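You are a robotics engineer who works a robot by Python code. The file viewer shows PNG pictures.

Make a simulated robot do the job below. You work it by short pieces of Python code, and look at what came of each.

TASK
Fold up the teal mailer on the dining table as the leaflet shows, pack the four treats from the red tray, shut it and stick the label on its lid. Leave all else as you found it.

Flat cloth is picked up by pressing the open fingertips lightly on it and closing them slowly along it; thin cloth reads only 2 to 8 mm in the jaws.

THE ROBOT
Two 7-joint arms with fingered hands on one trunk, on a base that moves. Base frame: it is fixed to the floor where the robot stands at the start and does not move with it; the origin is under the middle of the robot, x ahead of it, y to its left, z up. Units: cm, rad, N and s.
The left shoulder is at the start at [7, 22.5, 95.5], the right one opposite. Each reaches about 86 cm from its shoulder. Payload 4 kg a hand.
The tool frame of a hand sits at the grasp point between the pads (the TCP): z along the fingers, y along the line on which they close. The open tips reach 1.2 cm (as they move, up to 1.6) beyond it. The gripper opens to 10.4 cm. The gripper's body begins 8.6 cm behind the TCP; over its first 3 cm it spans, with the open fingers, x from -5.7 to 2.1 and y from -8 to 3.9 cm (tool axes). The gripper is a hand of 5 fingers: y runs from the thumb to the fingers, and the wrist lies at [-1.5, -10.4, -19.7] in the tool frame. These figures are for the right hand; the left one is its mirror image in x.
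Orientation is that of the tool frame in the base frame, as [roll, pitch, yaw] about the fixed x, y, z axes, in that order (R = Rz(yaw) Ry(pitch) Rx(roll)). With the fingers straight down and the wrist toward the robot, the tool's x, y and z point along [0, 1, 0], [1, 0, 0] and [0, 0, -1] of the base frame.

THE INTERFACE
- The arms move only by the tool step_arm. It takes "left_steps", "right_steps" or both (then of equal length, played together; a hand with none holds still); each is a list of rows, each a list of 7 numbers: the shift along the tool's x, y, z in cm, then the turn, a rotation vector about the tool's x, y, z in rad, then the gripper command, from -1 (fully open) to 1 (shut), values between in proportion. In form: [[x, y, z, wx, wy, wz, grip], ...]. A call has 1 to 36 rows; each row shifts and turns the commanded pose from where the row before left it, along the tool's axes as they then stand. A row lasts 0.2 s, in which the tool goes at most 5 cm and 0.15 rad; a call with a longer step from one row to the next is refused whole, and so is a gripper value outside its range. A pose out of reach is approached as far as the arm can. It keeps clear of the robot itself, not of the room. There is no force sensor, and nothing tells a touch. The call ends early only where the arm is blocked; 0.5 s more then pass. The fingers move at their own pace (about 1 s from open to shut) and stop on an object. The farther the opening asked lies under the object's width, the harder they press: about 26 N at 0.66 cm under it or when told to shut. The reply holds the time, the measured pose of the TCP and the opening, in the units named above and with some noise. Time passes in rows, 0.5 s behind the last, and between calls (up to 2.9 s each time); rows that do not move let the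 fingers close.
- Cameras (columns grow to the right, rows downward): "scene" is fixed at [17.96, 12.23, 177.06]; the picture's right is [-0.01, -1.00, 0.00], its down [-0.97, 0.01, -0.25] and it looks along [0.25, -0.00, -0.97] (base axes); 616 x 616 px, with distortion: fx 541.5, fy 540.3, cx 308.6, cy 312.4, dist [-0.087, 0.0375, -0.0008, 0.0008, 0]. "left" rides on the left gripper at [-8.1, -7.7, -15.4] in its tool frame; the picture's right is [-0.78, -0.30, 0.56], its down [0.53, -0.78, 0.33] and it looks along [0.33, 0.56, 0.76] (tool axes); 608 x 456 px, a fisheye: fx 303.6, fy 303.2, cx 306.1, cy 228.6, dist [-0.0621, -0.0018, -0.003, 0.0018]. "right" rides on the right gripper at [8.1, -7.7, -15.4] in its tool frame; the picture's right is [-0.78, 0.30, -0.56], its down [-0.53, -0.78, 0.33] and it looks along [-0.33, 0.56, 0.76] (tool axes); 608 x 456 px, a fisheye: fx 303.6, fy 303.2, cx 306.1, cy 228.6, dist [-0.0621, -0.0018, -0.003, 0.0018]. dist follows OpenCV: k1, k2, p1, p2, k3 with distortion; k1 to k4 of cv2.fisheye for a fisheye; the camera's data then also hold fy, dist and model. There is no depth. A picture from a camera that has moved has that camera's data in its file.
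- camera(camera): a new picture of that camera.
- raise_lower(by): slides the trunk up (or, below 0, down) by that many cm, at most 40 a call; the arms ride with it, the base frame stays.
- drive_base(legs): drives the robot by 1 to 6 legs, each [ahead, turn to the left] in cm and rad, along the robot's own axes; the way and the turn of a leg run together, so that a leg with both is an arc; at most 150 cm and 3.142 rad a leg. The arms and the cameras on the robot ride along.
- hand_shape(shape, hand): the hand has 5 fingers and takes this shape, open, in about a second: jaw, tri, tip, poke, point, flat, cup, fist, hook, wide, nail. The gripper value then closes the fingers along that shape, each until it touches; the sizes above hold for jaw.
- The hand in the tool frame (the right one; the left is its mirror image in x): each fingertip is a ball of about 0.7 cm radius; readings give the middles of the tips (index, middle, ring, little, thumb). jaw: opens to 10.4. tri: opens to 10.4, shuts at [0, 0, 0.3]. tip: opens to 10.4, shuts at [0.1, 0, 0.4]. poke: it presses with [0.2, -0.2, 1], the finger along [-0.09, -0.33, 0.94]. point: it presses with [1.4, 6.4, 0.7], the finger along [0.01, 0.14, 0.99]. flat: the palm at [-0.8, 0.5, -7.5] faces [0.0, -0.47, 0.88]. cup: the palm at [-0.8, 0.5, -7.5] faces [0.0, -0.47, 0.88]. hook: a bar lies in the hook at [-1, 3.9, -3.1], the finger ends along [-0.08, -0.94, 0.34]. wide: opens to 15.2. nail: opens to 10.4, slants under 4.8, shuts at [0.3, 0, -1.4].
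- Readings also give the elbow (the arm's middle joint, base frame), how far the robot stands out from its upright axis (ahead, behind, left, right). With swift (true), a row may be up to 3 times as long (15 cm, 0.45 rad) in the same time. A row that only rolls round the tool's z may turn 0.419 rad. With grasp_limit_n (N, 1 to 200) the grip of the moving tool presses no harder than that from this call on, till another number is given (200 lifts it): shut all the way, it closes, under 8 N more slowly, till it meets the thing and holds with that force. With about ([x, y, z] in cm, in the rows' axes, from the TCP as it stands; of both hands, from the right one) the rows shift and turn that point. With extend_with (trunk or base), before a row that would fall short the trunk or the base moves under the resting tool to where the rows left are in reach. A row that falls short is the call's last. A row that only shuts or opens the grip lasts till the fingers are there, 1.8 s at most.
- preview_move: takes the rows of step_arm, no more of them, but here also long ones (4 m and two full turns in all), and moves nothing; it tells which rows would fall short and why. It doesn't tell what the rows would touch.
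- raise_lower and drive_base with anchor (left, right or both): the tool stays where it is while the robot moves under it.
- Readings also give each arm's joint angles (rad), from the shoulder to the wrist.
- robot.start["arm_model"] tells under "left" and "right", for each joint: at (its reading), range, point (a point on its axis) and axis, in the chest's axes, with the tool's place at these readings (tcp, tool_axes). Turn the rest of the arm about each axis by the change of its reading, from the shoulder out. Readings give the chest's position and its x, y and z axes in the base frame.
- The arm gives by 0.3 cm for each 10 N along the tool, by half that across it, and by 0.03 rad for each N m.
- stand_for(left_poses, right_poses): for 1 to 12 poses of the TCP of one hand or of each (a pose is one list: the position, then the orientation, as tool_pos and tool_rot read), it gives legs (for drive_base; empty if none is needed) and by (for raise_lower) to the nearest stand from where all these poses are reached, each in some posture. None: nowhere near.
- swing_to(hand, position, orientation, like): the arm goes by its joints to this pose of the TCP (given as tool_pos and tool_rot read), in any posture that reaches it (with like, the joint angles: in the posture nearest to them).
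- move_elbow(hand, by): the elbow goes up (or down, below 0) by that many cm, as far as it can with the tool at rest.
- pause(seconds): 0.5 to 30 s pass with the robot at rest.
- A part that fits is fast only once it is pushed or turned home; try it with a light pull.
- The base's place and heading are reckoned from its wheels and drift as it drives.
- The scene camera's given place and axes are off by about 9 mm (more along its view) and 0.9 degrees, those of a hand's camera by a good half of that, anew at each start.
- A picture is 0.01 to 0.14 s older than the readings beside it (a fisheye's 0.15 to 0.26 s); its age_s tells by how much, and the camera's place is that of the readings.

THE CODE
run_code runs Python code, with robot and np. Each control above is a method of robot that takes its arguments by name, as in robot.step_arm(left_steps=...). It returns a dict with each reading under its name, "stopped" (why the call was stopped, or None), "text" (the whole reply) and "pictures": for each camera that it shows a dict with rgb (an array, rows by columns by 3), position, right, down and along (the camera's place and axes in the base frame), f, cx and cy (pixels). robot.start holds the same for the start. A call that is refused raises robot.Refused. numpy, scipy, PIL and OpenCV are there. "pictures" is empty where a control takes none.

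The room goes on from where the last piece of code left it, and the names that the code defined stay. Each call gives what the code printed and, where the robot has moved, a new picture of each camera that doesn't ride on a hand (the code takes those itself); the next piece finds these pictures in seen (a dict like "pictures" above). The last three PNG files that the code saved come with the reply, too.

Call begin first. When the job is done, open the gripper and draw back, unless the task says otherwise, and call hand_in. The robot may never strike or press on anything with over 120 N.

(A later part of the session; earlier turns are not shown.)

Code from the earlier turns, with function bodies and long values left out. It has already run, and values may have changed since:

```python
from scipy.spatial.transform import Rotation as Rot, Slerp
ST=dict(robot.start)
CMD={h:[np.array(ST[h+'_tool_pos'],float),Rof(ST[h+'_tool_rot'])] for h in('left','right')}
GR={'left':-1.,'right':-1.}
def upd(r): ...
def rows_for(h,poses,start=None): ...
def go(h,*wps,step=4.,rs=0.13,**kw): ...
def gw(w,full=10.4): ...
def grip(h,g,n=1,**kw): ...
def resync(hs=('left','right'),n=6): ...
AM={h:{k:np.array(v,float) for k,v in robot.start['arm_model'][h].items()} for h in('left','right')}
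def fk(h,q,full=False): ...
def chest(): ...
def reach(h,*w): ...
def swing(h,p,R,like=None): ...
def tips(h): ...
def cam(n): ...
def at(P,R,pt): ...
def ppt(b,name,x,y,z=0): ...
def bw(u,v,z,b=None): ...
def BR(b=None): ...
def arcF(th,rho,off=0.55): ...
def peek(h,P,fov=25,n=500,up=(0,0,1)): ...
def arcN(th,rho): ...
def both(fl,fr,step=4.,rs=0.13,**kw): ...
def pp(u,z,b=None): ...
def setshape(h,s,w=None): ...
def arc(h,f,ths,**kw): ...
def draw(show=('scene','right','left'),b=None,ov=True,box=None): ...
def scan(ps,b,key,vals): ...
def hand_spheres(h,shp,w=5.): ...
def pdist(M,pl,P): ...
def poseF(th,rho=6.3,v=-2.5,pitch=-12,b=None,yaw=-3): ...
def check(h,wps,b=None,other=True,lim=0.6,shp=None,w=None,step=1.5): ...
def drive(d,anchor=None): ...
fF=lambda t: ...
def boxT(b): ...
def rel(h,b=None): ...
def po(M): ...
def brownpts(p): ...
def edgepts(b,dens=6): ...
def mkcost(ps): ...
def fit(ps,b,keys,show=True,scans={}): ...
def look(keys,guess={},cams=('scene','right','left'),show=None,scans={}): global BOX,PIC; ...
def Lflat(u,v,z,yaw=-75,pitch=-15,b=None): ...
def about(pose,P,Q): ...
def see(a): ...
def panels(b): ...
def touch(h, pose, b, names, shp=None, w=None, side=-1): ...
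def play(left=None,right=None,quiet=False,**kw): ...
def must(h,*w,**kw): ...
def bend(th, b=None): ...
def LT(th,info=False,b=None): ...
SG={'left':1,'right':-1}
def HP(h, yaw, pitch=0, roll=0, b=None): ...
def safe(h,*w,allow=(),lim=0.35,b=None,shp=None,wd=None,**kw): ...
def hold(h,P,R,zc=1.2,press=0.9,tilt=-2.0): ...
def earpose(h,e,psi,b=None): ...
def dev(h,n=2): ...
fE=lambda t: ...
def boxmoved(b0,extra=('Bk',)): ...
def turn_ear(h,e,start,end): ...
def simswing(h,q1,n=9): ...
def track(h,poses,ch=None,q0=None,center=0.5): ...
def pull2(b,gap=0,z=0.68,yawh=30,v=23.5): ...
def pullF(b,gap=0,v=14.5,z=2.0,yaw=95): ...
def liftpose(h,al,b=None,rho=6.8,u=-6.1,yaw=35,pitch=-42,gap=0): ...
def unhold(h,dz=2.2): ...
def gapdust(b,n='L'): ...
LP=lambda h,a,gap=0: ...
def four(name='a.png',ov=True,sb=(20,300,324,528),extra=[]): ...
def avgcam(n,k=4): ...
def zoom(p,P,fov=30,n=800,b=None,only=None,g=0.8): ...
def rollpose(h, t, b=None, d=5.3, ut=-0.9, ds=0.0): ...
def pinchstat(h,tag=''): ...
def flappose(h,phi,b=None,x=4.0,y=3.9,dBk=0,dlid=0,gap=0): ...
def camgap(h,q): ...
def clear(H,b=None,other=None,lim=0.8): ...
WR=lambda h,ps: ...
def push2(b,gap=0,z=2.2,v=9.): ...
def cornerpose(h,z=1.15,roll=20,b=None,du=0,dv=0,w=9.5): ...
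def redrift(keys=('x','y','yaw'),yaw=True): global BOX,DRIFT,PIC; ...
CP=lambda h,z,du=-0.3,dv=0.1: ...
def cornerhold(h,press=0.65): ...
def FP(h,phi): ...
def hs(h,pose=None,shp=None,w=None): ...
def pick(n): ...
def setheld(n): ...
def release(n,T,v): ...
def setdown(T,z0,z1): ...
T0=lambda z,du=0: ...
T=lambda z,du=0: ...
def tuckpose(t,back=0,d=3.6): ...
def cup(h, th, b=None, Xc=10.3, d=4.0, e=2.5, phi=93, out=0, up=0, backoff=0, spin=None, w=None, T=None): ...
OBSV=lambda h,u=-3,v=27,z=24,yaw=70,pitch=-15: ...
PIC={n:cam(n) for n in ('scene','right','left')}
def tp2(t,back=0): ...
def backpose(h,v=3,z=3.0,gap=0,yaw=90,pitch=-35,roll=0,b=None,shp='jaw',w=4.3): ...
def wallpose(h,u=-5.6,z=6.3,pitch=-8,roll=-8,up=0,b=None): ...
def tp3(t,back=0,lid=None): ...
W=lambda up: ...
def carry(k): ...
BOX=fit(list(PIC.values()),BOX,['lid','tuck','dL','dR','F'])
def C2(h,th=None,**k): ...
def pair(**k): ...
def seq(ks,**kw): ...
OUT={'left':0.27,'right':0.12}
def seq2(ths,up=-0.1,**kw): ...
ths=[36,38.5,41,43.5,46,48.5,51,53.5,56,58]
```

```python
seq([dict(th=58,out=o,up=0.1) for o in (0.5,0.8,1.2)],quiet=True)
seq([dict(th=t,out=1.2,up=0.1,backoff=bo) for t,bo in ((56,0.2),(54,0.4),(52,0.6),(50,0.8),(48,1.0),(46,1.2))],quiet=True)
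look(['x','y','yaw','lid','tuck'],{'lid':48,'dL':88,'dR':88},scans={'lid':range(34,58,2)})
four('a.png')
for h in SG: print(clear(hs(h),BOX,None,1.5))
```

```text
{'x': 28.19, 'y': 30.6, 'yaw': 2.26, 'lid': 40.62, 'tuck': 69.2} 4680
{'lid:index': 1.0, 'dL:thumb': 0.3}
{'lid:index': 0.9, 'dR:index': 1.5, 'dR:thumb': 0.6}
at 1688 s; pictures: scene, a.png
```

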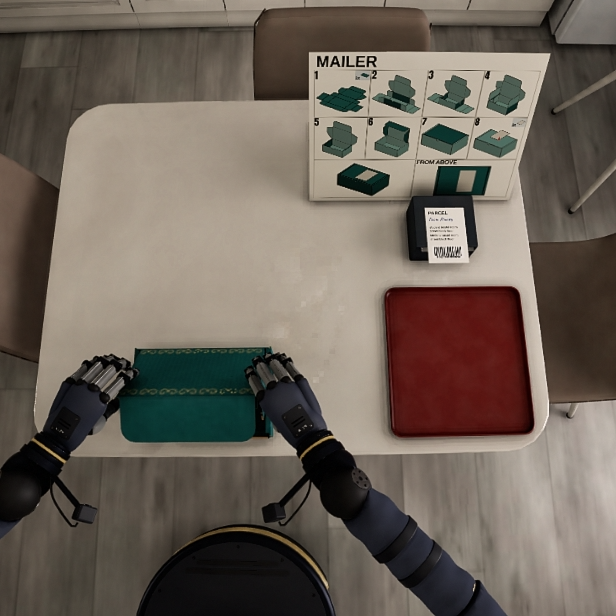

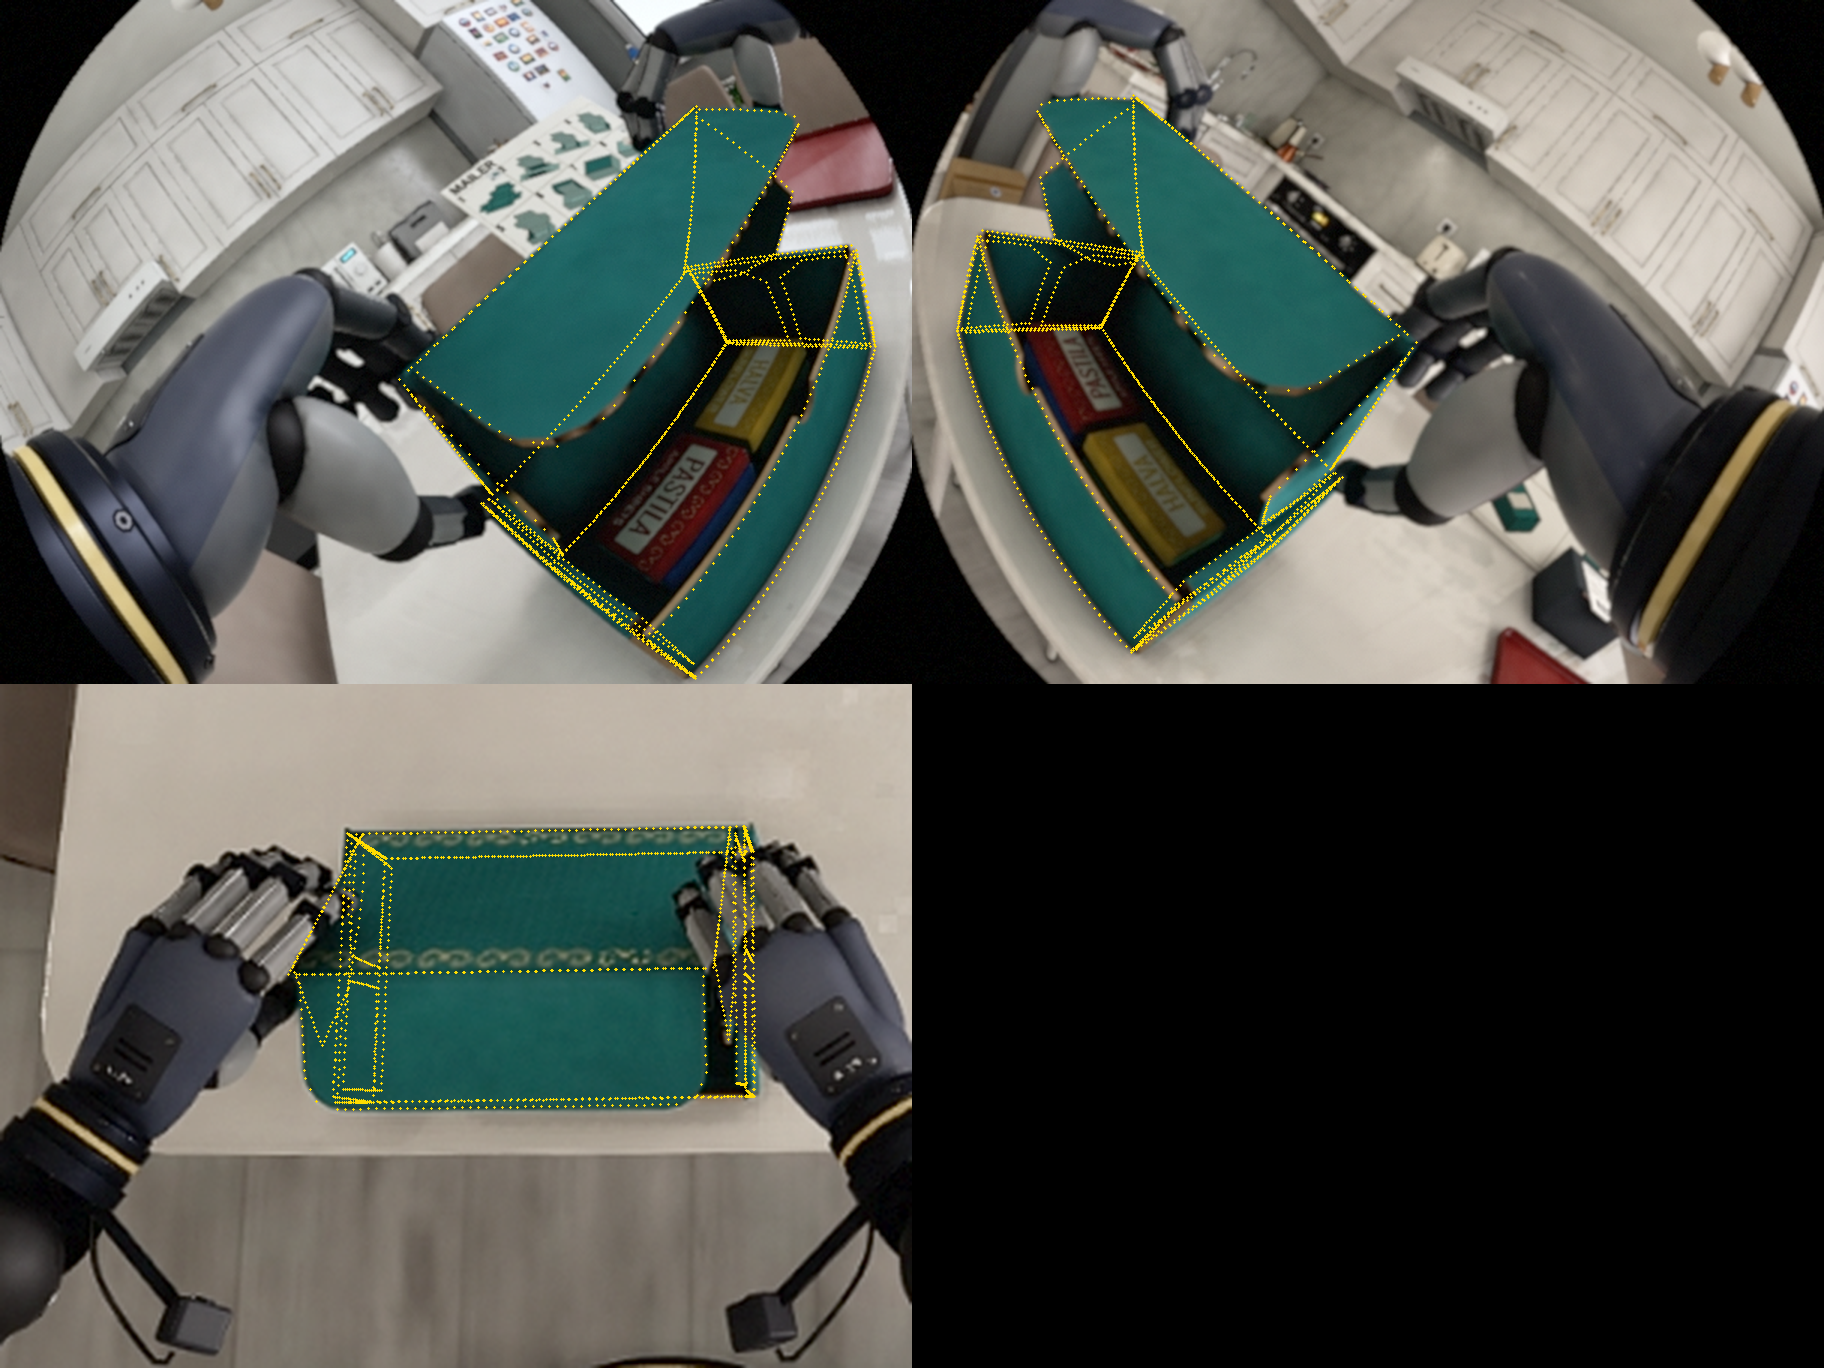

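```python
seq([dict(th=46,out=o,up=0.1,backoff=1.2) for o in (2,3.5,5,7,9)],quiet=True)
for h in SG: safe(h,OBSV(h,u=-5,v=27,z=22),quiet=True)
look(['x','y','yaw','lid','tuck'],scans={'lid':range(30,48,2)})
four('a.png')
def tcup(th,t,b=None,a=3.6,c=4.4,v=0.8,back=0,gapT=0):
    # right hand: fingertips on the lid a cm behind the tuck crease, thumb on the tuck c cm below it
    b=dict(b or BOX,lid=th,tuck=t); I=ppt(b,'lid',14.85-a,v,-0.85); Th=ppt(b,'tuck',c,v,-0.85-gapT)
    d=BR(b).T@(I-Th); L=np.hypot(d[0],d[2]); pit=-np.degrees(np.arctan2(d[2],d[0]))
    R=HP('right',0,pit,0,b); return (at((I+Th)/2,R,[0,0,0.35+back]),R),b,L-1.44,pit
for th,t in ((40,69),(50,69),(56,69),(56,85),(56,104),(62,104),(66,104),(70,100)):
    ps,b,w,pit=tcup(th,t); tip=(ppt(b,'tuck',7.15,0,-0.15)-bw(0,0,0))@BR()
    print(th,t,round(w,2),round(pit,1),'tip',np.round(tip,2),clear(hs('right',ps,'jaw',w),b,None,0.5))
print('front top inner',np.round((ppt(BOX,'F',7.62,0,0.15)-bw(0,0,0))@BR(),2))
c0,C0=chest()
for dx,dz in ((8,0),(12,0),(12,-5),(16,0)):
  ch=(c0+[dx,0,dz],C0); print('stand',dx,dz,[round(x[2],2) for x in track('right',[tcup(40,69,back=5)[0],tcup(40,69)[0],tcup(56,69)[0],tcup(56,104)[0],tcup(66,104)[0]],ch)])
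  for yaw,pitch,roll in ((95,-25,0),(98,-30,5),(92,-30,15),(95,-40,10)):
    ps,who=backpose('left',v=1.5,z=5.3,yaw=yaw,pitch=pitch,roll=roll,shp='point')
    r=track('left',[ps,ps],ch)[-1]
    print('  ',yaw,pitch,roll,who[1:],np.round(WR('left',ps)),round(r[1],2),round(r[2],2),np.round(r[3]),clear(hs('left',ps,'point',4.3),BOX,hs('right',tcup(56,104)[0]),0.5))
```

```text
{'x': 28.27, 'y': 30.46, 'yaw': 1.86, 'lid': 41.42, 'tuck': 65.69} 4048
40 69 6.13 12.1 tip [-8.67 -0.   17.14] {'lid:mid': 0.1, 'lid:index': 0.1, 'lid:ring': 0.4, 'tuck:thumb': 0.1}
50 69 6.13 2.1 tip [-10.02  -0.    14.16] {'lid:mid': 0.1, 'lid:index': 0.1, 'lid:ring': 0.4, 'tuck:thumb': 0.1}
56 69 6.13 -3.9 tip [-10.57  -0.    12.28] {'lid:mid': 0.1, 'lid:index': 0.1, 'lid:ring': 0.4, 'tuck:thumb': 0.1}
56 85 5.63 -12.9 tip [-9.25  0.   10.79] {'lid:mid': 0.1, 'lid:index': 0.1, 'lid:ring': 0.3, 'tuck:thumb': 0.1}
56 104 4.86 -23.7 tip [-7.22 -0.    9.59] {'lid:mid': 0.1, 'lid:index': 0.1, 'lid:ring': 0.3, 'tuck:thumb': 0.1}
62 104 4.86 -29.7 tip [-7.31 -0.    8.02] {'lid:mid': 0.1, 'lid:index': 0.1, 'lid:ring': 0.3, 'tuck:thumb': 0.1}
66 104 4.86 -33.7 tip [-7.28 -0.    6.97] {'lid:mid': 0.1, 'lid:index': 0.1, 'lid:ring': 0.3, 'tuck:thumb': 0.1}
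70 100 5.03 -35.4 tip [-7.66  0.    6.01] {'F:thumb': 0.4, 'lid:mid': 0.1, 'lid:index': 0.1, 'lid:ring': 0.3, 'tuck:thumb': 0.1}
front top inner [-7.82 -0.    7.72]
stand 8 0 [0.59, 0.56, 0.35, 0.4, 0.45]
   95 -25 0 (np.str_('thumb'), [6.3, 5.6]) [41. 56. 91.] 0.0 0.58 [ 13.  61. 104.] {'Bk:index': 0.1, 'Bk:thumb': 0.0, 'lid:index': 0.5}
   98 -30 5 (np.str_('index'), [5.2, 1.5]) [43. 56. 89.] 1.35 0.03 [ 15.  53. 105.] {'Bk:index': 0.0, 'Bk:thumb': 0.2}
   92 -30 15 (np.str_('thumb'), [4.5, 7.2]) [42. 57. 88.] 1.04 0.02 [ 15.  53. 104.] {'Bk:index': 0.4, 'Bk:thumb': 0.0}
   95 -40 10 (np.str_('thumb'), [3.5, 7.0]) [42. 58. 84.] 3.86 0.4 [ 12.  59. 102.] {'Bk:index': 0.2, 'Bk:thumb': -0.0}
stand 12 0 [0.51, 0.49, 0.29, 0.32, 0.39]
   95 -25 0 (np.str_('thumb'), [6.3, 5.6]) [41. 56. 91.] 0.0 0.91 [ 14.  66. 103.] {'Bk:index': 0.1, 'Bk:thumb': 0.0, 'lid:index': 0.5}
   98 -30 5 (np.str_('index'), [5.2, 1.5]) [43. 56. 89.] 0.0 0.62 [ 16.  62. 103.] {'Bk:index': 0.0, 'Bk:thumb': 0.2}
   92 -30 15 (np.str_('thumb'), [4.5, 7.2]) [42. 57. 88.] 0.0 0.65 [ 15.  63. 102.] {'Bk:index': 0.4, 'Bk:thumb': 0.0}
   95 -40 10 (np.str_('thumb'), [3.5, 7.0]) [42. 58. 84.] 0.0 0.31 [ 16.  58. 101.] {'Bk:index': 0.2, 'Bk:thumb': -0.0}
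stand 12 -5 [0.0, 0.0, 0.27, 0.0, 0.27]
   95 -25 0 (np.str_('thumb'), [6.3, 5.6]) [41. 56. 91.] 0.0 0.97 [ 14.  69. 100.] {'Bk:index': 0.1, 'Bk:thumb': 0.0, 'lid:index': 0.5}
   98 -30 5 (np.str_('index'), [5.2, 1.5]) [43. 56. 89.] 0.0 0.79 [ 15.  66. 100.] {'Bk:index': 0.0, 'Bk:thumb': 0.2}
   92 -30 15 (np.str_('thumb'), [4.5, 7.2]) [42. 57. 88.] 0.0 0.83 [15. 66. 99.] {'Bk:index': 0.4, 'Bk:thumb': 0.0}
   95 -40 10 (np.str_('thumb'), [3.5, 7.0]) [42. 58. 84.] 0.0 0.72 [15. 64. 97.] {'Bk:index': 0.2, 'Bk:thumb': -0.0}
stand 16 0 [0.39, 0.38, 0.22, 0.25, 0.34]
   95 -25 0 (np.str_('thumb'), [6.3, 5.6]) [41. 56. 91.] 0.0 1.02 [ 16.  69. 103.] {'Bk:index': 0.1, 'Bk:thumb': 0.0, 'lid:index': 0.5}
   98 -30 5 (np.str_('index'), [5.2, 1.5]) [43. 56. 89.] 0.0 0.86 [ 17.  67. 102.] {'Bk:index': 0.0, 'Bk:thumb': 0.2}
   92 -30 15 (np.str_('thumb'), [4.5, 7.2]) [42. 57. 88.] 0.0 0.89 [ 16.  67. 102.] {'Bk:index': 0.4, 'Bk:thumb': 0.0}
   95 -40 10 (np.str_('thumb'), [3.5, 7.0]) [42. 58. 84.] 0.0 0.76 [ 16.  65. 100.] {'Bk:index': 0.2, 'Bk:thumb': -0.0}
at 1694 s; pictures: scene, a.png
```

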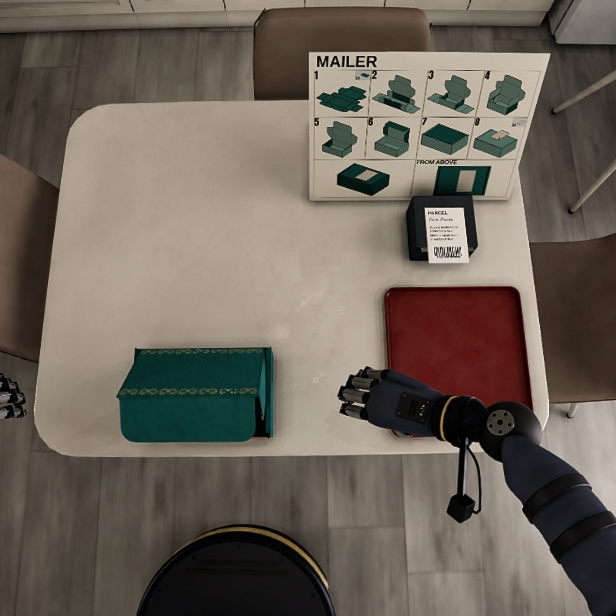

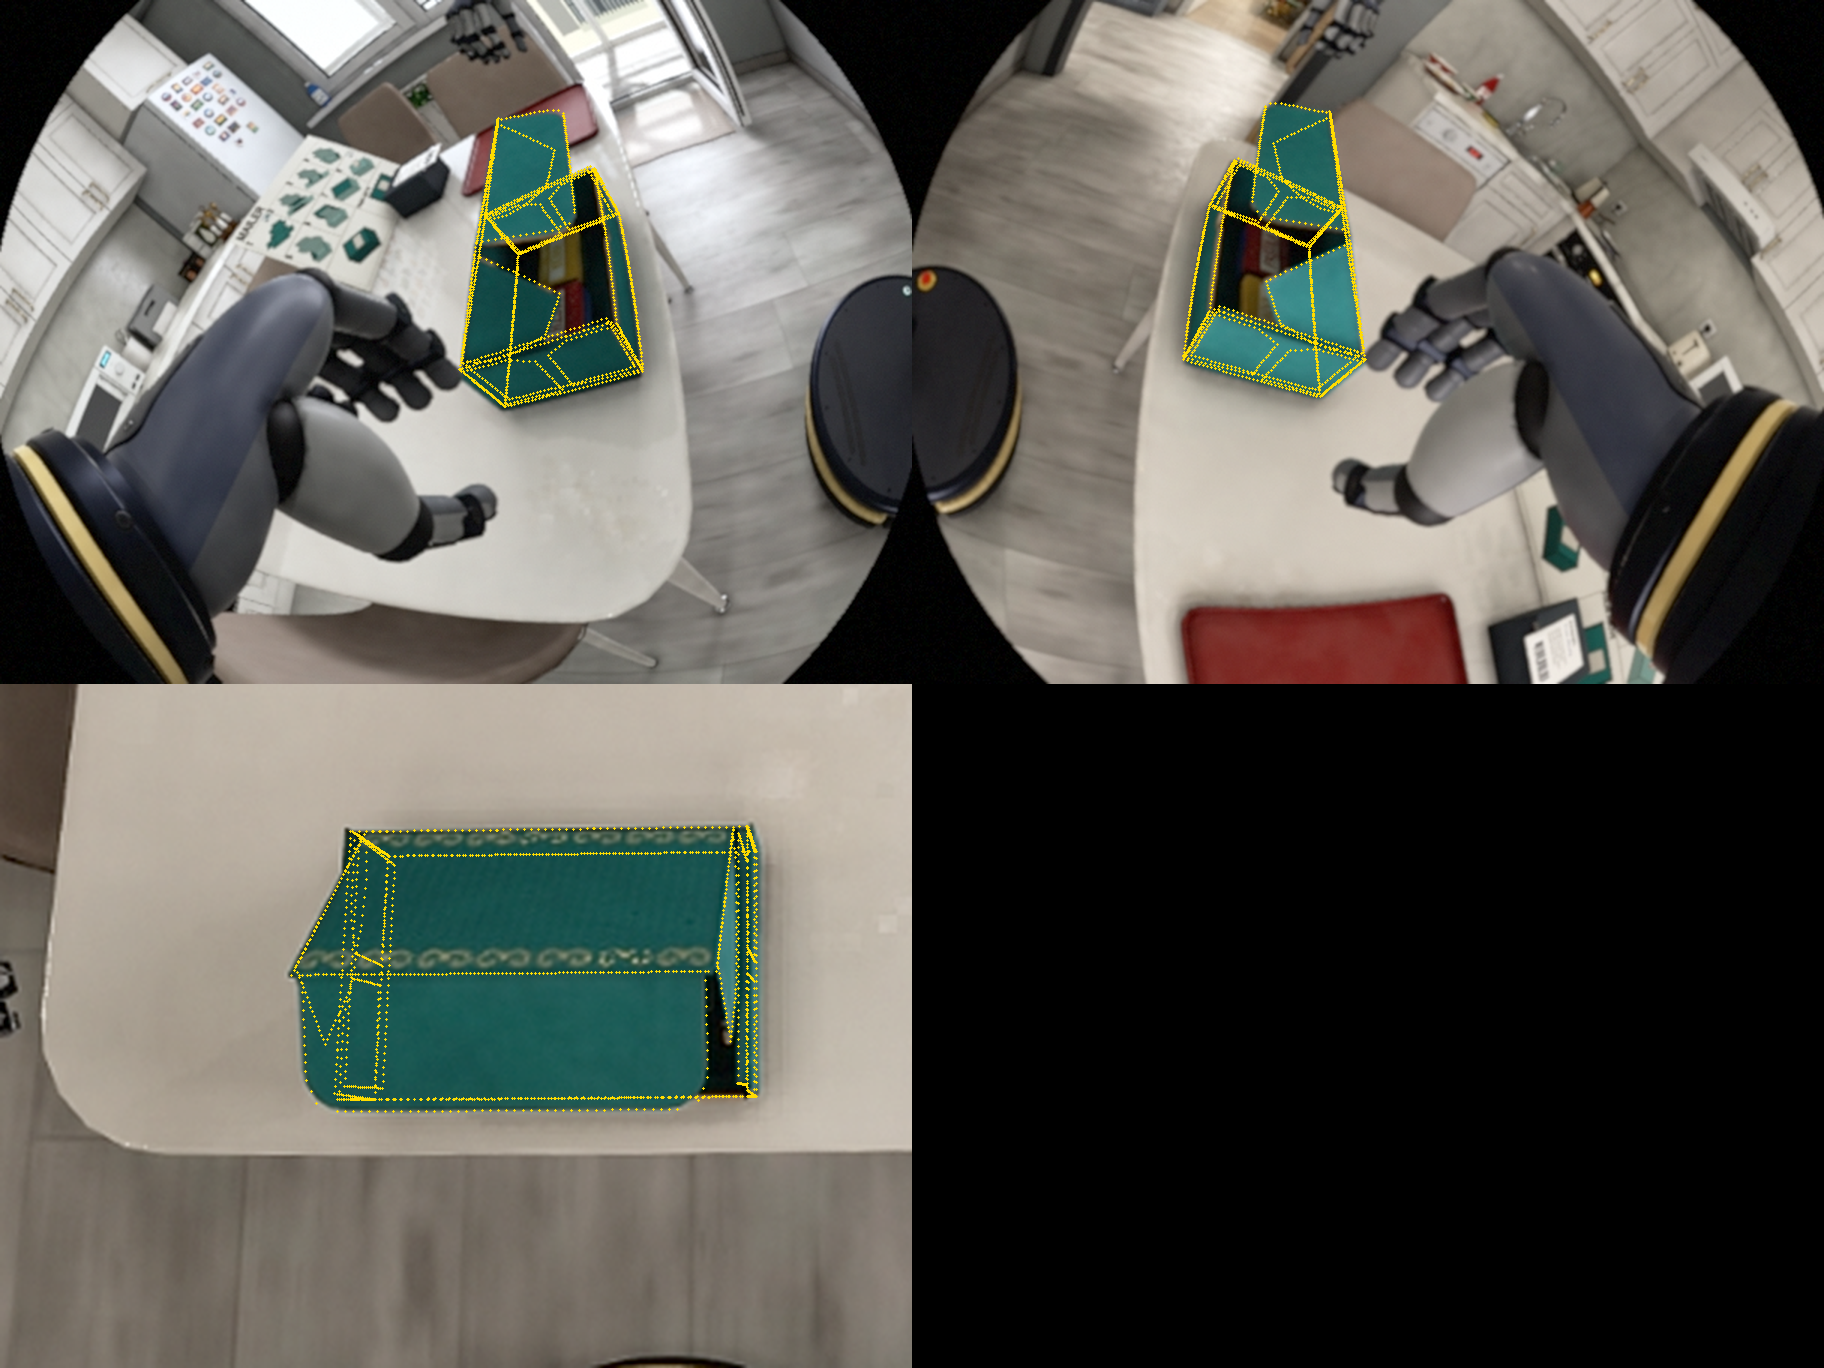

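```python
r=upd(robot.drive_base(legs=[[11,0]],anchor='both')); print(r['stopped'],ST['robot x, y, heading']); resync(n=5)
setshape('left','point')
grip('right',gw(4.9),n=3,grasp_limit_n=200,quiet=True)
redrift(yaw=False)
BOX=fit(list(PIC.values()),BOX,['lid','tuck','F'])
BK=lambda gap,dv=0,dz=0:(lambda ps:(ps[0]+BR()@[0,dv,dz],ps[1]))(backpose('left',v=0.5,z=5.3,gap=gap,yaw=98,pitch=-27,roll=4,shp='point')[0])
print(check('left',[(bw(5,27,20),HP('left',90,-22)),BK(2,16,6),BK(1.5,8,1),BK(1.2),BK(0.15)]))
print(ST['right_fingertips'],ST['right_gripper_width'])
```

```text
None [-18.16, 29.68, 0.006]
left bias [-0.32  0.09  0.07]
right bias [-0.15 -0.12  0.05]
left point 0.0 [[-1.36, 6.64, -0.12], [0.93, -0.78, -5.17], [2.49, -1.07, -6.1], [3.8, -1.09, -6.14], [-1.85, 3.3, -2.61]] None
left 9.61 [[-1.39, 6.16, 0.06], [1.08, -0.78, -5.69], [2.43, -1.0, -6.3], [3.74, -0.99, -6.68], [-1.92, 3.04, -2.75]]
('scene',) {'x': 28.27, 'y': 30.46, 'yaw': 1.93}
('left',) {'x': 28.38, 'y': 31.12, 'yaw': 2.54}
('right',) {'x': 28.43, 'y': 30.14, 'yaw': 1.71}
('left', 'right') {'x': 28.41, 'y': 30.79, 'yaw': 2.24}
DRIFT [ 0.62 -0.78 -0.02]
{'x': 28.39, 'y': 30.78, 'yaw': 1.95} 3944
{'lid': 41.48, 'tuck': 67.01, 'F': 87.99} 3937
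{'Bk:index': 0.2, 'Bk:thumb': 0.4}
[[0.62, 3.08, 0.47], [-1.1, 3.26, 0.32], [-2.86, 3.17, -0.04], [-4.32, 3.45, -1.29], [0.04, -3.21, 0.35]] 4.68
at 1703 s; pictures: scene
```

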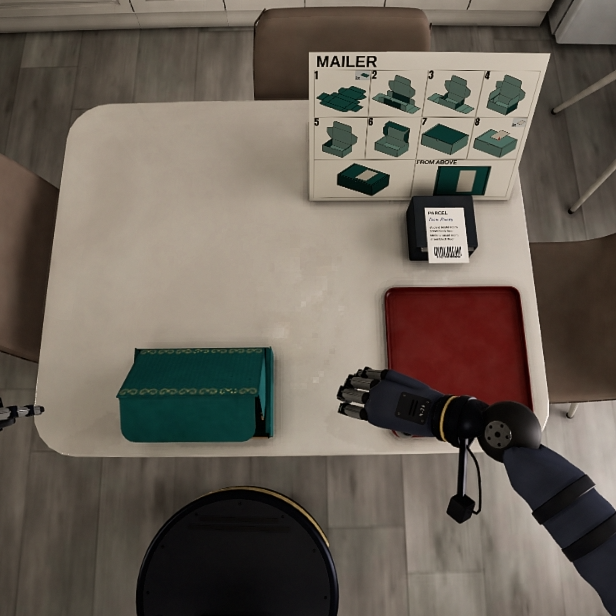

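```python
safe('left',(bw(4,24,20),HP('left',90,-22)),BK(2,15,7),BK(1.5,8,1),BK(1.0),quiet=True)
go('left',BK(0.5),BK(0.15),step=0.4); print((tips('left')[[0,4]]-bw(0,0,0))@BR())
Be=dict(BOX); LL=6.33
from scipy.optimize import brentq
def tc(th,t,c=4.4,back=0,gapT=0):
    a=brentq(lambda a:tcup(th,t,Be,a=a,c=c,gapT=gapT)[2]+1.44-LL,0.2,8); return tcup(th,t,Be,a=a,c=c,back=back,gapT=gapT)+(a,)
for th,t,c in ((41,67,3.6),(50,67,3.6),(55,80,4.2),(55,104,4.4)):
    ps,b,w,pit,a=tc(th,t,c); print(th,t,round(pit),round(a,2),clear(hs('right',ps),b,hs('left'),0.5))
print(check('right',[(bw(-6,-14,27),HP('right',25,-5)),tc(41,67,3.6,back=4)[0],tc(41,67,3.6,back=0.6)[0]]))
PIC={n:cam(n) for n in ('scene','right','left')}; four('a.png')
```

```text
left pos [38.71 36.97 77.49] err [-0.02 -0.04  0.12] rerr [0.005, -0.002, -0.003] w 9.61 q [ 1.18  0.32 -1.99  0.62 -0.07  1.19  1.12] elb [ 18.08  60.64 107.68]
[[8.55 0.56 5.3 ]
 [8.68 4.64 6.4 ]]
41 67 12 2.85 {'lid:mid': -0.0, 'lid:index': -0.0, 'lid:ring': 0.3, 'tuck:thumb': 0.1}
50 67 3 2.85 {'lid:mid': -0.0, 'lid:index': -0.0, 'lid:ring': 0.3, 'tuck:thumb': 0.1}
55 80 -15 2.51 {'lid:mid': -0.0, 'lid:index': -0.0, 'lid:ring': 0.2, 'tuck:thumb': 0.1}
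55 104 -22 3.66 {'lid:mid': -0.0, 'lid:index': -0.0, 'lid:ring': 0.2, 'tuck:thumb': 0.0}
{'lid:mid': 0.6, 'lid:index': 0.6}
at 1707 s; pictures: scene, a.png
```

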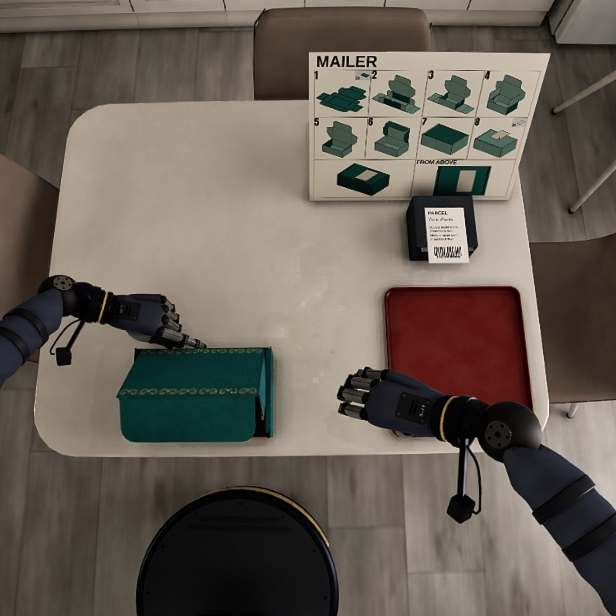

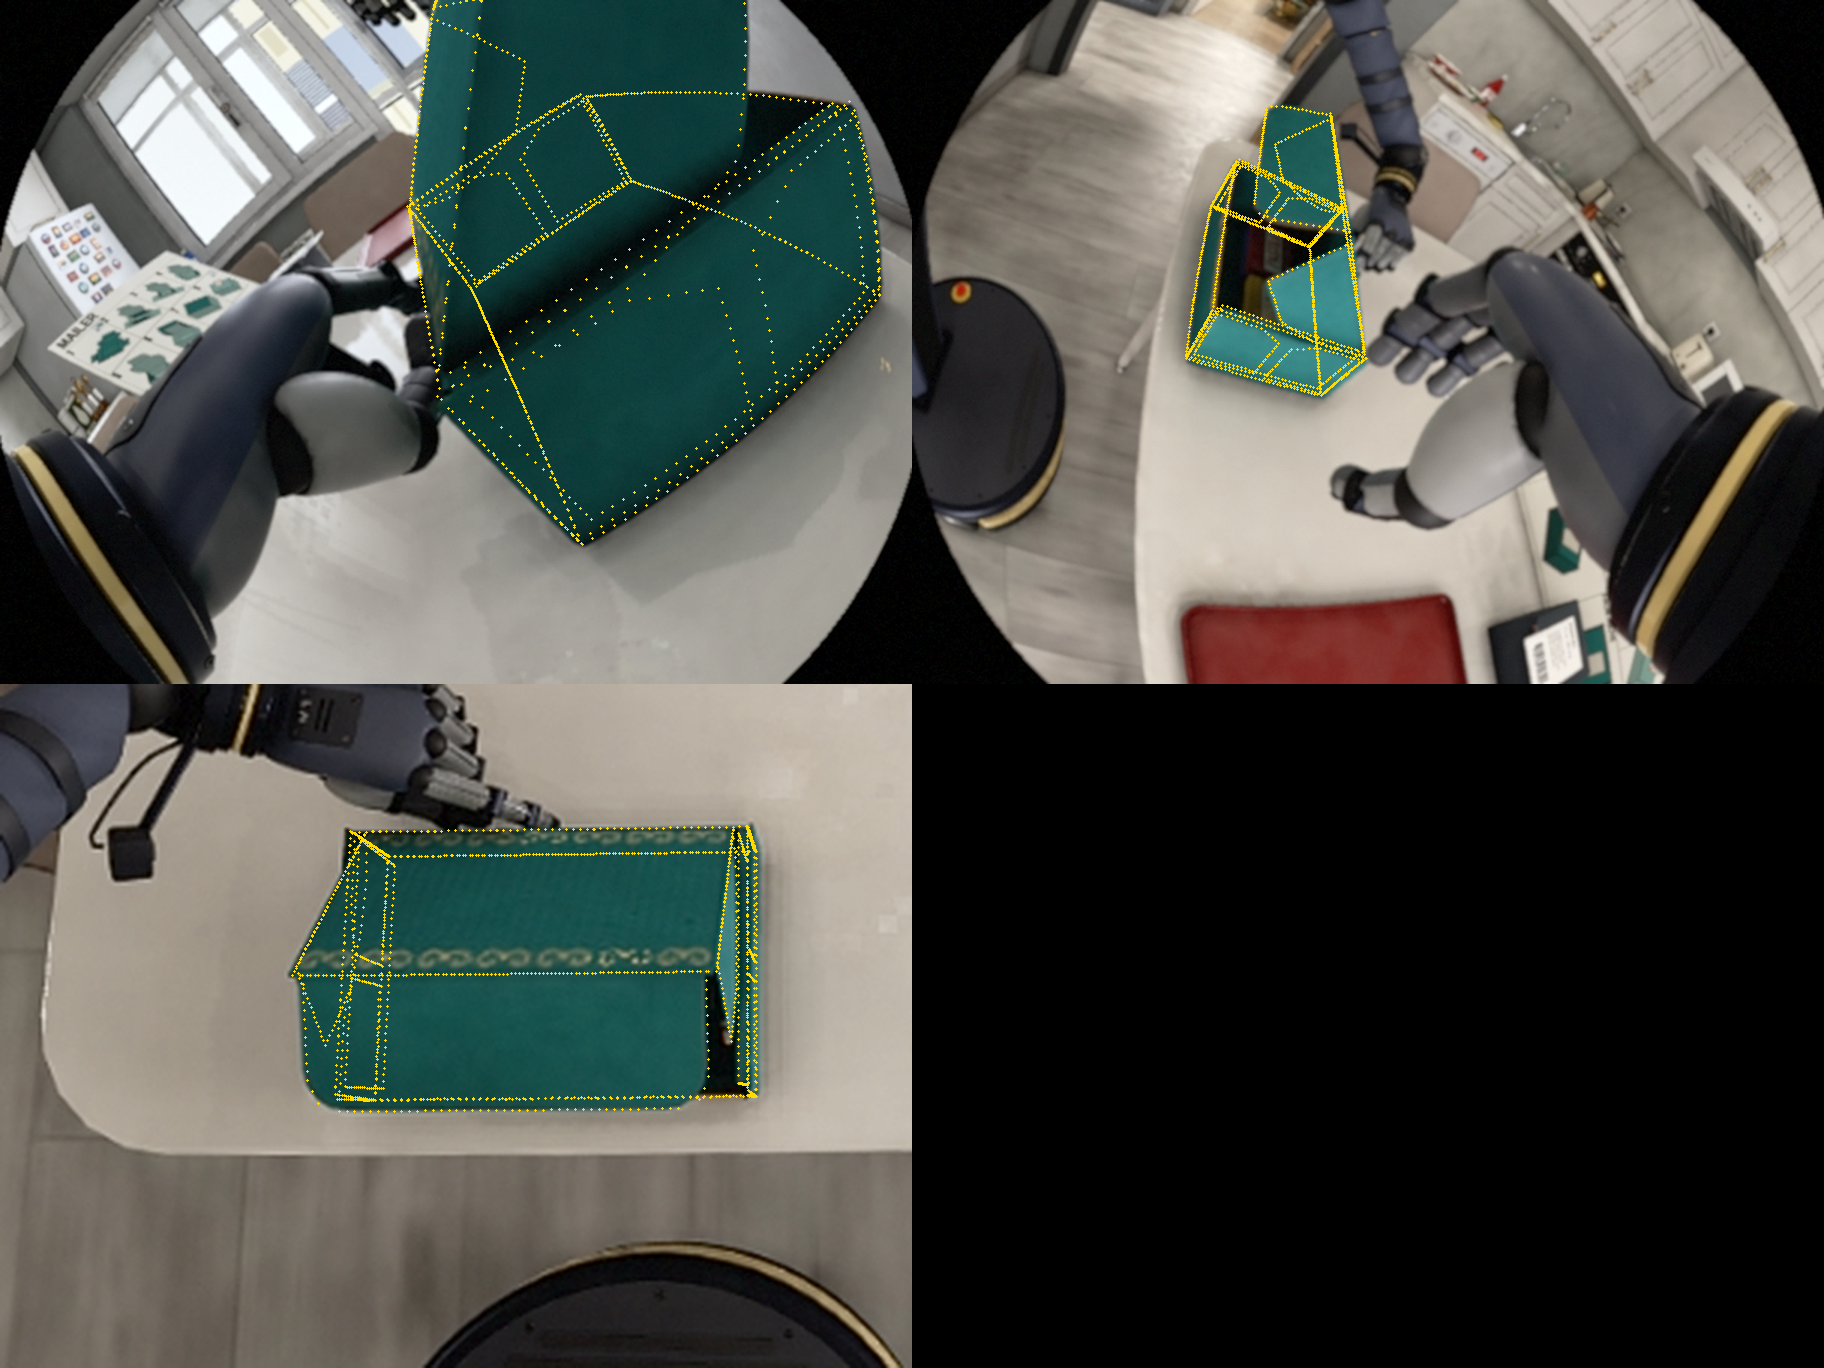

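```python
safe('right',(bw(-6,-14,27),HP('right',25,-8)),tc(43,67,4.3,back=5)[0],quiet=True)
go('right',tc(41.5,67,4.3,back=1.5)[0],tc(41.5,67,4.3,back=0.3)[0],step=1,quiet=True)
def tseq(L,**kw): return play(right=[(*tc(*x)[0],GR['right']) for x in L],**kw)
tseq([(42,67,4.3),(44,68,4.3),(46,70,4.3),(48,72,4.3),(50,75,4.3),(52,78,4.35),(53,82,4.4),(54,86,4.4),(54,90,4.4)])
look(['x','y','yaw','lid','tuck'],{'lid':54,'tuck':88},scans={'lid':range(46,62,2),'tuck':range(72,100,3)})
four('a.png')
```

```text
Traceback (most recent call last):
  File "code204", line 1, in <module>
    safe('right',(bw(-6,-14,27),HP('right',25,-8)),tc(43,67,4.3,back=5)[0],quiet=True)
    ~~~~^^^^^^^^^^^^^^^^^^^^^^^^^^^^^^^^^^^^^^^^^^^^^^^^^^^^^^^^^^^^^^^^^^^^^^^^^^^^^^
  File "code82", line 5, in safe
    return must(h,*w,**kw)
  File "code71", line 21, in must
    if not ok: raise RuntimeError(t)
               ^^^^^^^^^^^^^^^^^^^^^
RuntimeError: right hand would fall short: row 4, 7, 8, 9, 10, 11 (row 4: joint 3, 7 at its end (1 is at the shoulder); short by 2.2 cm and 0.122 rad; another posture of the arm reaches the last pose; with extend_with the robot looks for a place from which the rows are in reach)
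at 1707 s; pictures: scene
```

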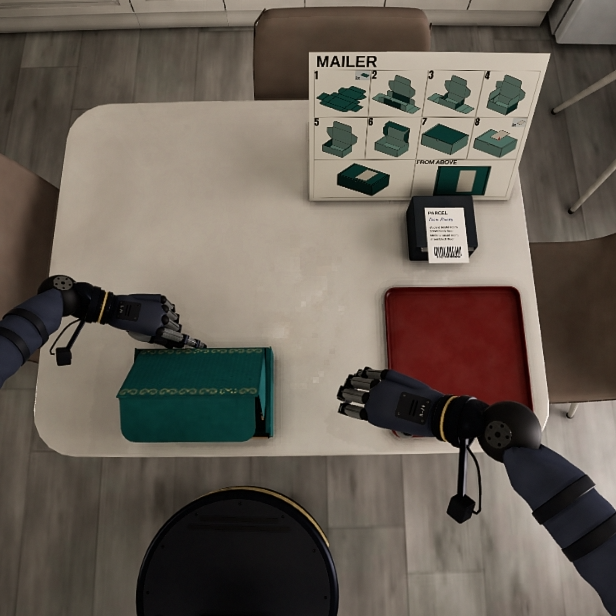

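```python
print(ST['right_joint angles']); print(AM['right']['range'])
PS=[tc(43,67,4.3,back=5)[0]]+[tc(*x)[0] for x in ((42,67,4.3),(48,72,4.3),(54,86,4.4),(54,104,4.4),(60,104,4.4),(68,103,4.4))]
for q0 in (ST['right_joint angles'],[1.2,0.1,-1.0,1.7,0.3,-1.7,1.05],[1.6,0.3,-1.8,2.0,0.8,-1.7,1.8]):
    print('from',q0)
    for q,e,m,el in track('right',PS,q0=q0): print('  ',np.round(q,2),round(e,2),round(m,2),np.round(el))
```

```text
[2.285, 1.435, -2.58, 2.03, -0.721, 0.703, 1.897]
[[-1.15  2.97]
 [-0.4   2.57]
 [-2.57  2.57]
 [ 0.03  2.51]
 [-2.86  2.86]
 [-2.01  2.01]
 [-3.    3.  ]]
from [2.285, 1.435, -2.58, 2.03, -0.721, 0.703, 1.897]
   [ 0.33 -0.22 -0.69  2.33 -2.86  2.01  3.  ] 42.78 0.0 [ 1. 15. 91.]
   [ 0.16 -0.21 -0.67  2.33 -2.86  1.87  3.  ] 43.92 0.0 [-4. 15. 89.]
   [-0.15 -0.28 -0.7   2.51 -2.86  1.64  3.  ] 51.12 0.0 [-14.  17.  89.]
   [-0.81 -0.4  -0.67  2.51 -2.86  1.07  2.78] 46.99 0.0 [-31.  21.  99.]
   [-0.98 -0.4  -0.6   2.43 -2.86  0.83  2.5 ] 39.48 0.0 [-35.  21. 103.]
   [-0.95 -0.4  -0.43  2.27 -2.86  0.51  2.17] 26.49 0.0 [-34.  20. 102.]
   [-0.85 -0.4  -0.37  2.13 -2.86  0.22  2.07] 19.19 0.0 [-32.  20.  99.]
from [1.2, 0.1, -1.0, 1.7, 0.3, -1.7, 1.05]
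   [ 1.73  0.28 -1.78  2.13  1.02 -1.52  1.88] 0.0 0.39 [ 21.  -0. 125.]
   [ 1.55  0.28 -1.78  2.1   0.87 -1.55  1.85] 0.0 0.42 [ 22.  -0. 119.]
   [ 1.44  0.26 -1.81  2.17  0.62 -1.69  1.93] 0.0 0.32 [ 21.   0. 116.]
   [ 0.61  0.26 -1.35  2.21 -0.31 -1.84  1.24] 0.0 0.17 [ 8.  0. 94.]
   [ 0.05  0.02 -0.91  2.17 -0.69 -1.46  0.71] 0.0 0.34 [-8.  8. 88.]
   [-0.02  0.07 -0.95  2.15 -0.82 -1.32  0.82] 0.0 0.36 [-10.   6.  88.]
   [-0.07  0.15 -1.02  2.09 -1.03 -1.18  1.02] 0.0 0.43 [-12.   4.  88.]
from [1.6, 0.3, -1.8, 2.0, 0.8, -1.7, 1.8]
   [ 1.73  0.28 -1.78  2.13  1.02 -1.52  1.89] 0.0 0.39 [ 21.  -0. 125.]
   [ 1.55  0.28 -1.78  2.1   0.87 -1.55  1.85] 0.0 0.42 [ 22.  -0. 119.]
   [ 1.44  0.26 -1.81  2.17  0.62 -1.69  1.93] 0.0 0.32 [ 21.   0. 116.]
   [ 0.61  0.26 -1.35  2.21 -0.31 -1.84  1.24] 0.0 0.17 [ 8.  0. 94.]
   [ 0.05  0.02 -0.91  2.17 -0.69 -1.46  0.71] 0.0 0.34 [-8.  8. 88.]
   [-0.02  0.07 -0.95  2.15 -0.82 -1.32  0.82] 0.0 0.36 [-10.   6.  88.]
   [-0.07  0.15 -1.02  2.09 -1.03 -1.18  1.02] 0.0 0.43 [-12.   4.  88.]
at 1707 s; pictures: none, as the robot has not moved
```

```python
def tc2(th,t,c=4.4,back=0,dv=1.5,spin=0,vT=-0.6,T=np.array([[0.6,3.16,0.42],[0,-3.2,0.32]]),b0=None):
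    # index on the lid, thumb on the tuck; the index sits dv to the left of the thumb
    b=dict(b0 or Be,lid=th,tuck=t); Th=ppt(b,'tuck',c,vT,-0.85); L=np.linalg.norm(T[0]-T[1])
    a=brentq(lambda a:np.linalg.norm(ppt(b,'lid',14.85-a,vT+dv,-0.85)-Th)-L,-0.5,8); I=ppt(b,'lid',14.85-a,vT+dv,-0.85)
    v=T[0]-T[1]; v/=L; z=np.array([0,0,1.]); z=z-v*(z@v); z/=np.linalg.norm(z); A=np.c_[v,z,np.cross(v,z)]
    V=(I-Th)/L; Z=np.cross(BR(b)[:,1],V); Z/=np.linalg.norm(Z); B=np.c_[V,Z,np.cross(V,Z)]
    R=Rot.from_rotvec(V*np.radians(spin)).as_matrix()@B@A.T
    return (Th-R@T[1]-R[:,2]*back,R),b,a
for dv,spin in ((0.6,0),(2.0,0),(2.0,10),(2.8,10),(2.8,18)):
    L=[(43,67,4.0,5),(42,67,4.0),(48,72,4.1),(51,78,4.2),(54,86,4.3),(54,95,4.3),(54,104,4.3),(60,104,4.3),(68,103,4.3)]
    S=[tc2(*x,dv=dv,spin=spin) for x in L]
    r=track('right',[s[0] for s in S],q0=[1.2,0.1,-1.0,1.7,0.3,-1.7,1.05])
    print(dv,spin,[round(x[2],2) for x in r],[int(x[3][2]) for x in r],[round(s[2],1) for s in S],np.round(WR('right',S[5][0])))
    for i in (1,6,8): print('     ',clear(hs('right',S[i][0]),S[i][1],hs('left'),0.4))
```

```text
0.6 0 [0.4, 0.42, 0.32, 0.22, 0.21, 0.29, 0.31, 0.33, 0.39] [124, 119, 115, 111, 92, 87, 87, 87, 87] [2.4, 2.4, 2.4, 2.5, 2.7, 3.2, 3.8, 3.8, 3.8] [  8.  28. 105.]
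      {'lid:mid': 0.0, 'lid:index': 0.0, 'lid:ring': 0.3, 'tuck:thumb': 0.0}
      {'lid:mid': 0.0, 'lid:index': 0.0, 'lid:ring': 0.2, 'tuck:thumb': -0.0}
      {'lid:mid': 0.0, 'lid:index': 0.0, 'lid:ring': 0.2, 'tuck:thumb': -0.0}
2.0 0 [0.35, 0.38, 0.28, 0.25, 0.24, 0.26, 0.28, 0.3, 0.37] [121, 116, 111, 104, 89, 87, 87, 87, 88] [2.0, 2.0, 2.0, 2.0, 2.2, 2.6, 3.3, 3.3, 3.2] [  7.  26. 104.]
      {'lid:mid': 0.3, 'lid:index': 0.0, 'tuck:thumb': 0.0}
      {'lid:mid': 0.3, 'lid:index': 0.0, 'tuck:thumb': 0.0}
      {'lid:mid': 0.3, 'lid:index': 0.0, 'tuck:thumb': 0.0}
2.0 10 [0.31, 0.35, 0.25, 0.21, 0.2, 0.22, 0.24, 0.26, 0.32] [116, 112, 106, 100, 92, 89, 89, 88, 89] [2.0, 2.0, 2.0, 2.0, 2.2, 2.6, 3.3, 3.3, 3.2] [  8.  23. 104.]
      {'lid:mid': 0.1, 'lid:index': 0.0, 'tuck:thumb': 0.0}
      {'lid:mid': 0.2, 'lid:index': 0.0, 'tuck:thumb': -0.0}
      {'lid:mid': 0.2, 'lid:index': 0.0, 'tuck:thumb': -0.0}
2.8 10 [0.29, 0.34, 0.24, 0.19, 0.19, 0.21, 0.23, 0.26, 0.33] [114, 110, 105, 99, 92, 90, 89, 89, 89] [1.6, 1.6, 1.5, 1.5, 1.5, 1.9, 2.6, 2.6, 2.5] [  8.  22. 103.]
      {'lid:mid': 0.3, 'lid:index': 0.0, 'tuck:thumb': 0.1}
      {'lid:index': 0.0, 'tuck:thumb': 0.0}
      {'lid:index': 0.0, 'tuck:thumb': 0.0}
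2.8 18 [0.3, 0.35, 0.24, 0.2, 0.19, 0.2, 0.22, 0.25, 0.31] [110, 107, 103, 99, 94, 92, 92, 91, 90] [1.6, 1.6, 1.5, 1.5, 1.5, 1.9, 2.6, 2.6, 2.5] [  9.  20. 103.]
      {'lid:mid': 0.1, 'lid:index': 0.0, 'tuck:thumb': 0.1}
      {'lid:mid': 0.3, 'lid:index': 0.0, 'tuck:thumb': 0.0}
      {'lid:mid': 0.3, 'lid:index': 0.0, 'tuck:thumb': 0.0}
at 1707 s; pictures: none, as the robot has not moved
```

```python
p,R=CMD['right']
safe('right',(np.array([22,-10,103.]),R))
tgt=(np.array([24,-6,104.]),HP('right',45,-10))
q,e,m,el=track('right',[tgt,tgt],q0=[0.86,1.07,-0.75,1.62,1.5,-1.14,-0.3])[-1]; print(np.round(q,2),e,m,el)
q0=np.array(ST['right_joint angles']); c,C=chest()
for k in np.linspace(0,1,9):
    a,T,P,A=fk('right',q0+(q-q0)*k,True); print(round(k,2),np.round(c+C@a),np.round(c+C@P[3]),np.round(c+C@P[5]),clear(hs('right',(c+C@a,C@T)),BOX,hs('left'),3))
```

```text
right pos [ 21.89 -10.05 103.08] err [-0.11 -0.05  0.08] rerr [0.005, 0.0, 0.001] w 4.68 q [ 2.18  1.72 -2.15  1.79 -0.78  1.27  1.86] elb [-12.44 -26.03 118.27]
[ 1.25  1.74 -1.27  2.09  2.07 -0.82 -0.64] 2.235624118032538e-14 0.42408749537364754 [-13.94 -26.17 122.6 ]
0.0 [ 22. -10. 103.] [-13. -26. 118.] [ 18. -25. 119.] {}
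0.12 [ 27.  -6. 110.] [-13. -26. 119.] [ 18. -24. 120.] {}
0.25 [ 31.  -6. 116.] [-13. -26. 119.] [ 18. -23. 120.] {}
0.38 [ 35.  -9. 120.] [-14. -26. 120.] [ 17. -22. 120.] {}
0.5 [ 37. -13. 120.] [-14. -26. 120.] [ 17. -21. 120.] {}
0.62 [ 38. -15. 116.] [-14. -26. 121.] [ 17. -20. 121.] {}
0.75 [ 36. -15. 111.] [-14. -26. 121.] [ 16. -19. 121.] {}
0.88 [ 31. -11. 106.] [-14. -26. 122.] [ 16. -18. 121.] {}
1.0 [ 24.  -6. 104.] [-14. -26. 123.] [ 16. -17. 122.] {}
at 1709 s; pictures: scene
```

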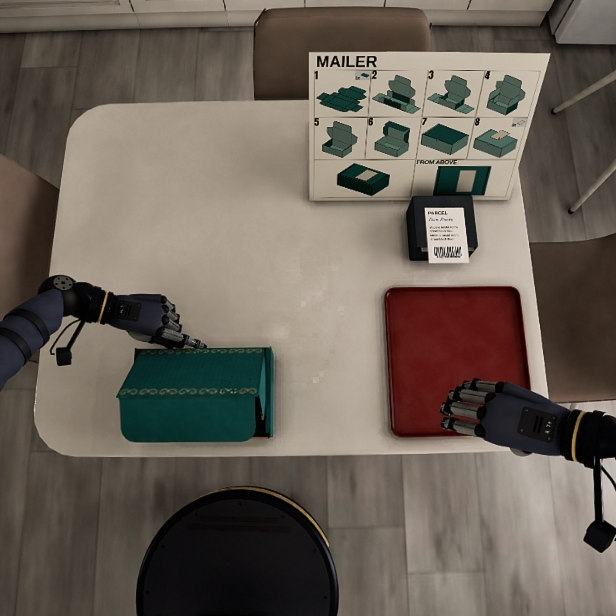

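```python
swing('right',tgt[0],tgt[1],like=q)
K=lambda *x,**k:tc2(*x,**dict(dict(dv=1.5,spin=5),**k))
safe('right',(bw(-4,-15,28),HP('right',25,-3)),K(43,67,4.0,5)[0])
L=[(41.5,67,4.0,1.5),(41.5,67,4.0,0.3),(42,67,4.0),(44,68,4.0),(46,70,4.05),(48,72,4.1),(50,75,4.15),(52,78,4.2),(53,82,4.25),(54,86,4.3),(54,90,4.3),(54,95,4.3),(54,100,4.3),(54,104,4.3),(58,104,4.3),(63,104,4.3),(68,104,4.3)]
print(reach('right',*[K(*x)[0] for x in L]))
look(['x','y','yaw','lid','tuck'])
four('a.png')
```

```text
right pos [ 24.01  -6.05 103.98] err [ 0.01 -0.05 -0.02] rerr [-0.003, -0.004, -0.004] w 4.68 q [ 1.33  1.74 -1.34  2.09  2.05 -0.83 -0.64] elb [-14.28 -26.25 122.48]
right pos [25.35 30.08 98.38] err [-0.16  0.02  0.03] rerr [-0.002, -0.004, 0.003] w 4.68 q [ 1.32  0.45 -1.4   2.17  0.84 -1.62  1.49] elb [ 18.81  -5.43 113.1 ]
(True, 'every row is in reach')
{'x': 28.46, 'y': 30.88, 'yaw': 1.59, 'lid': 41.47, 'tuck': 67.12} 3807
at 1716 s; pictures: scene, a.png
```

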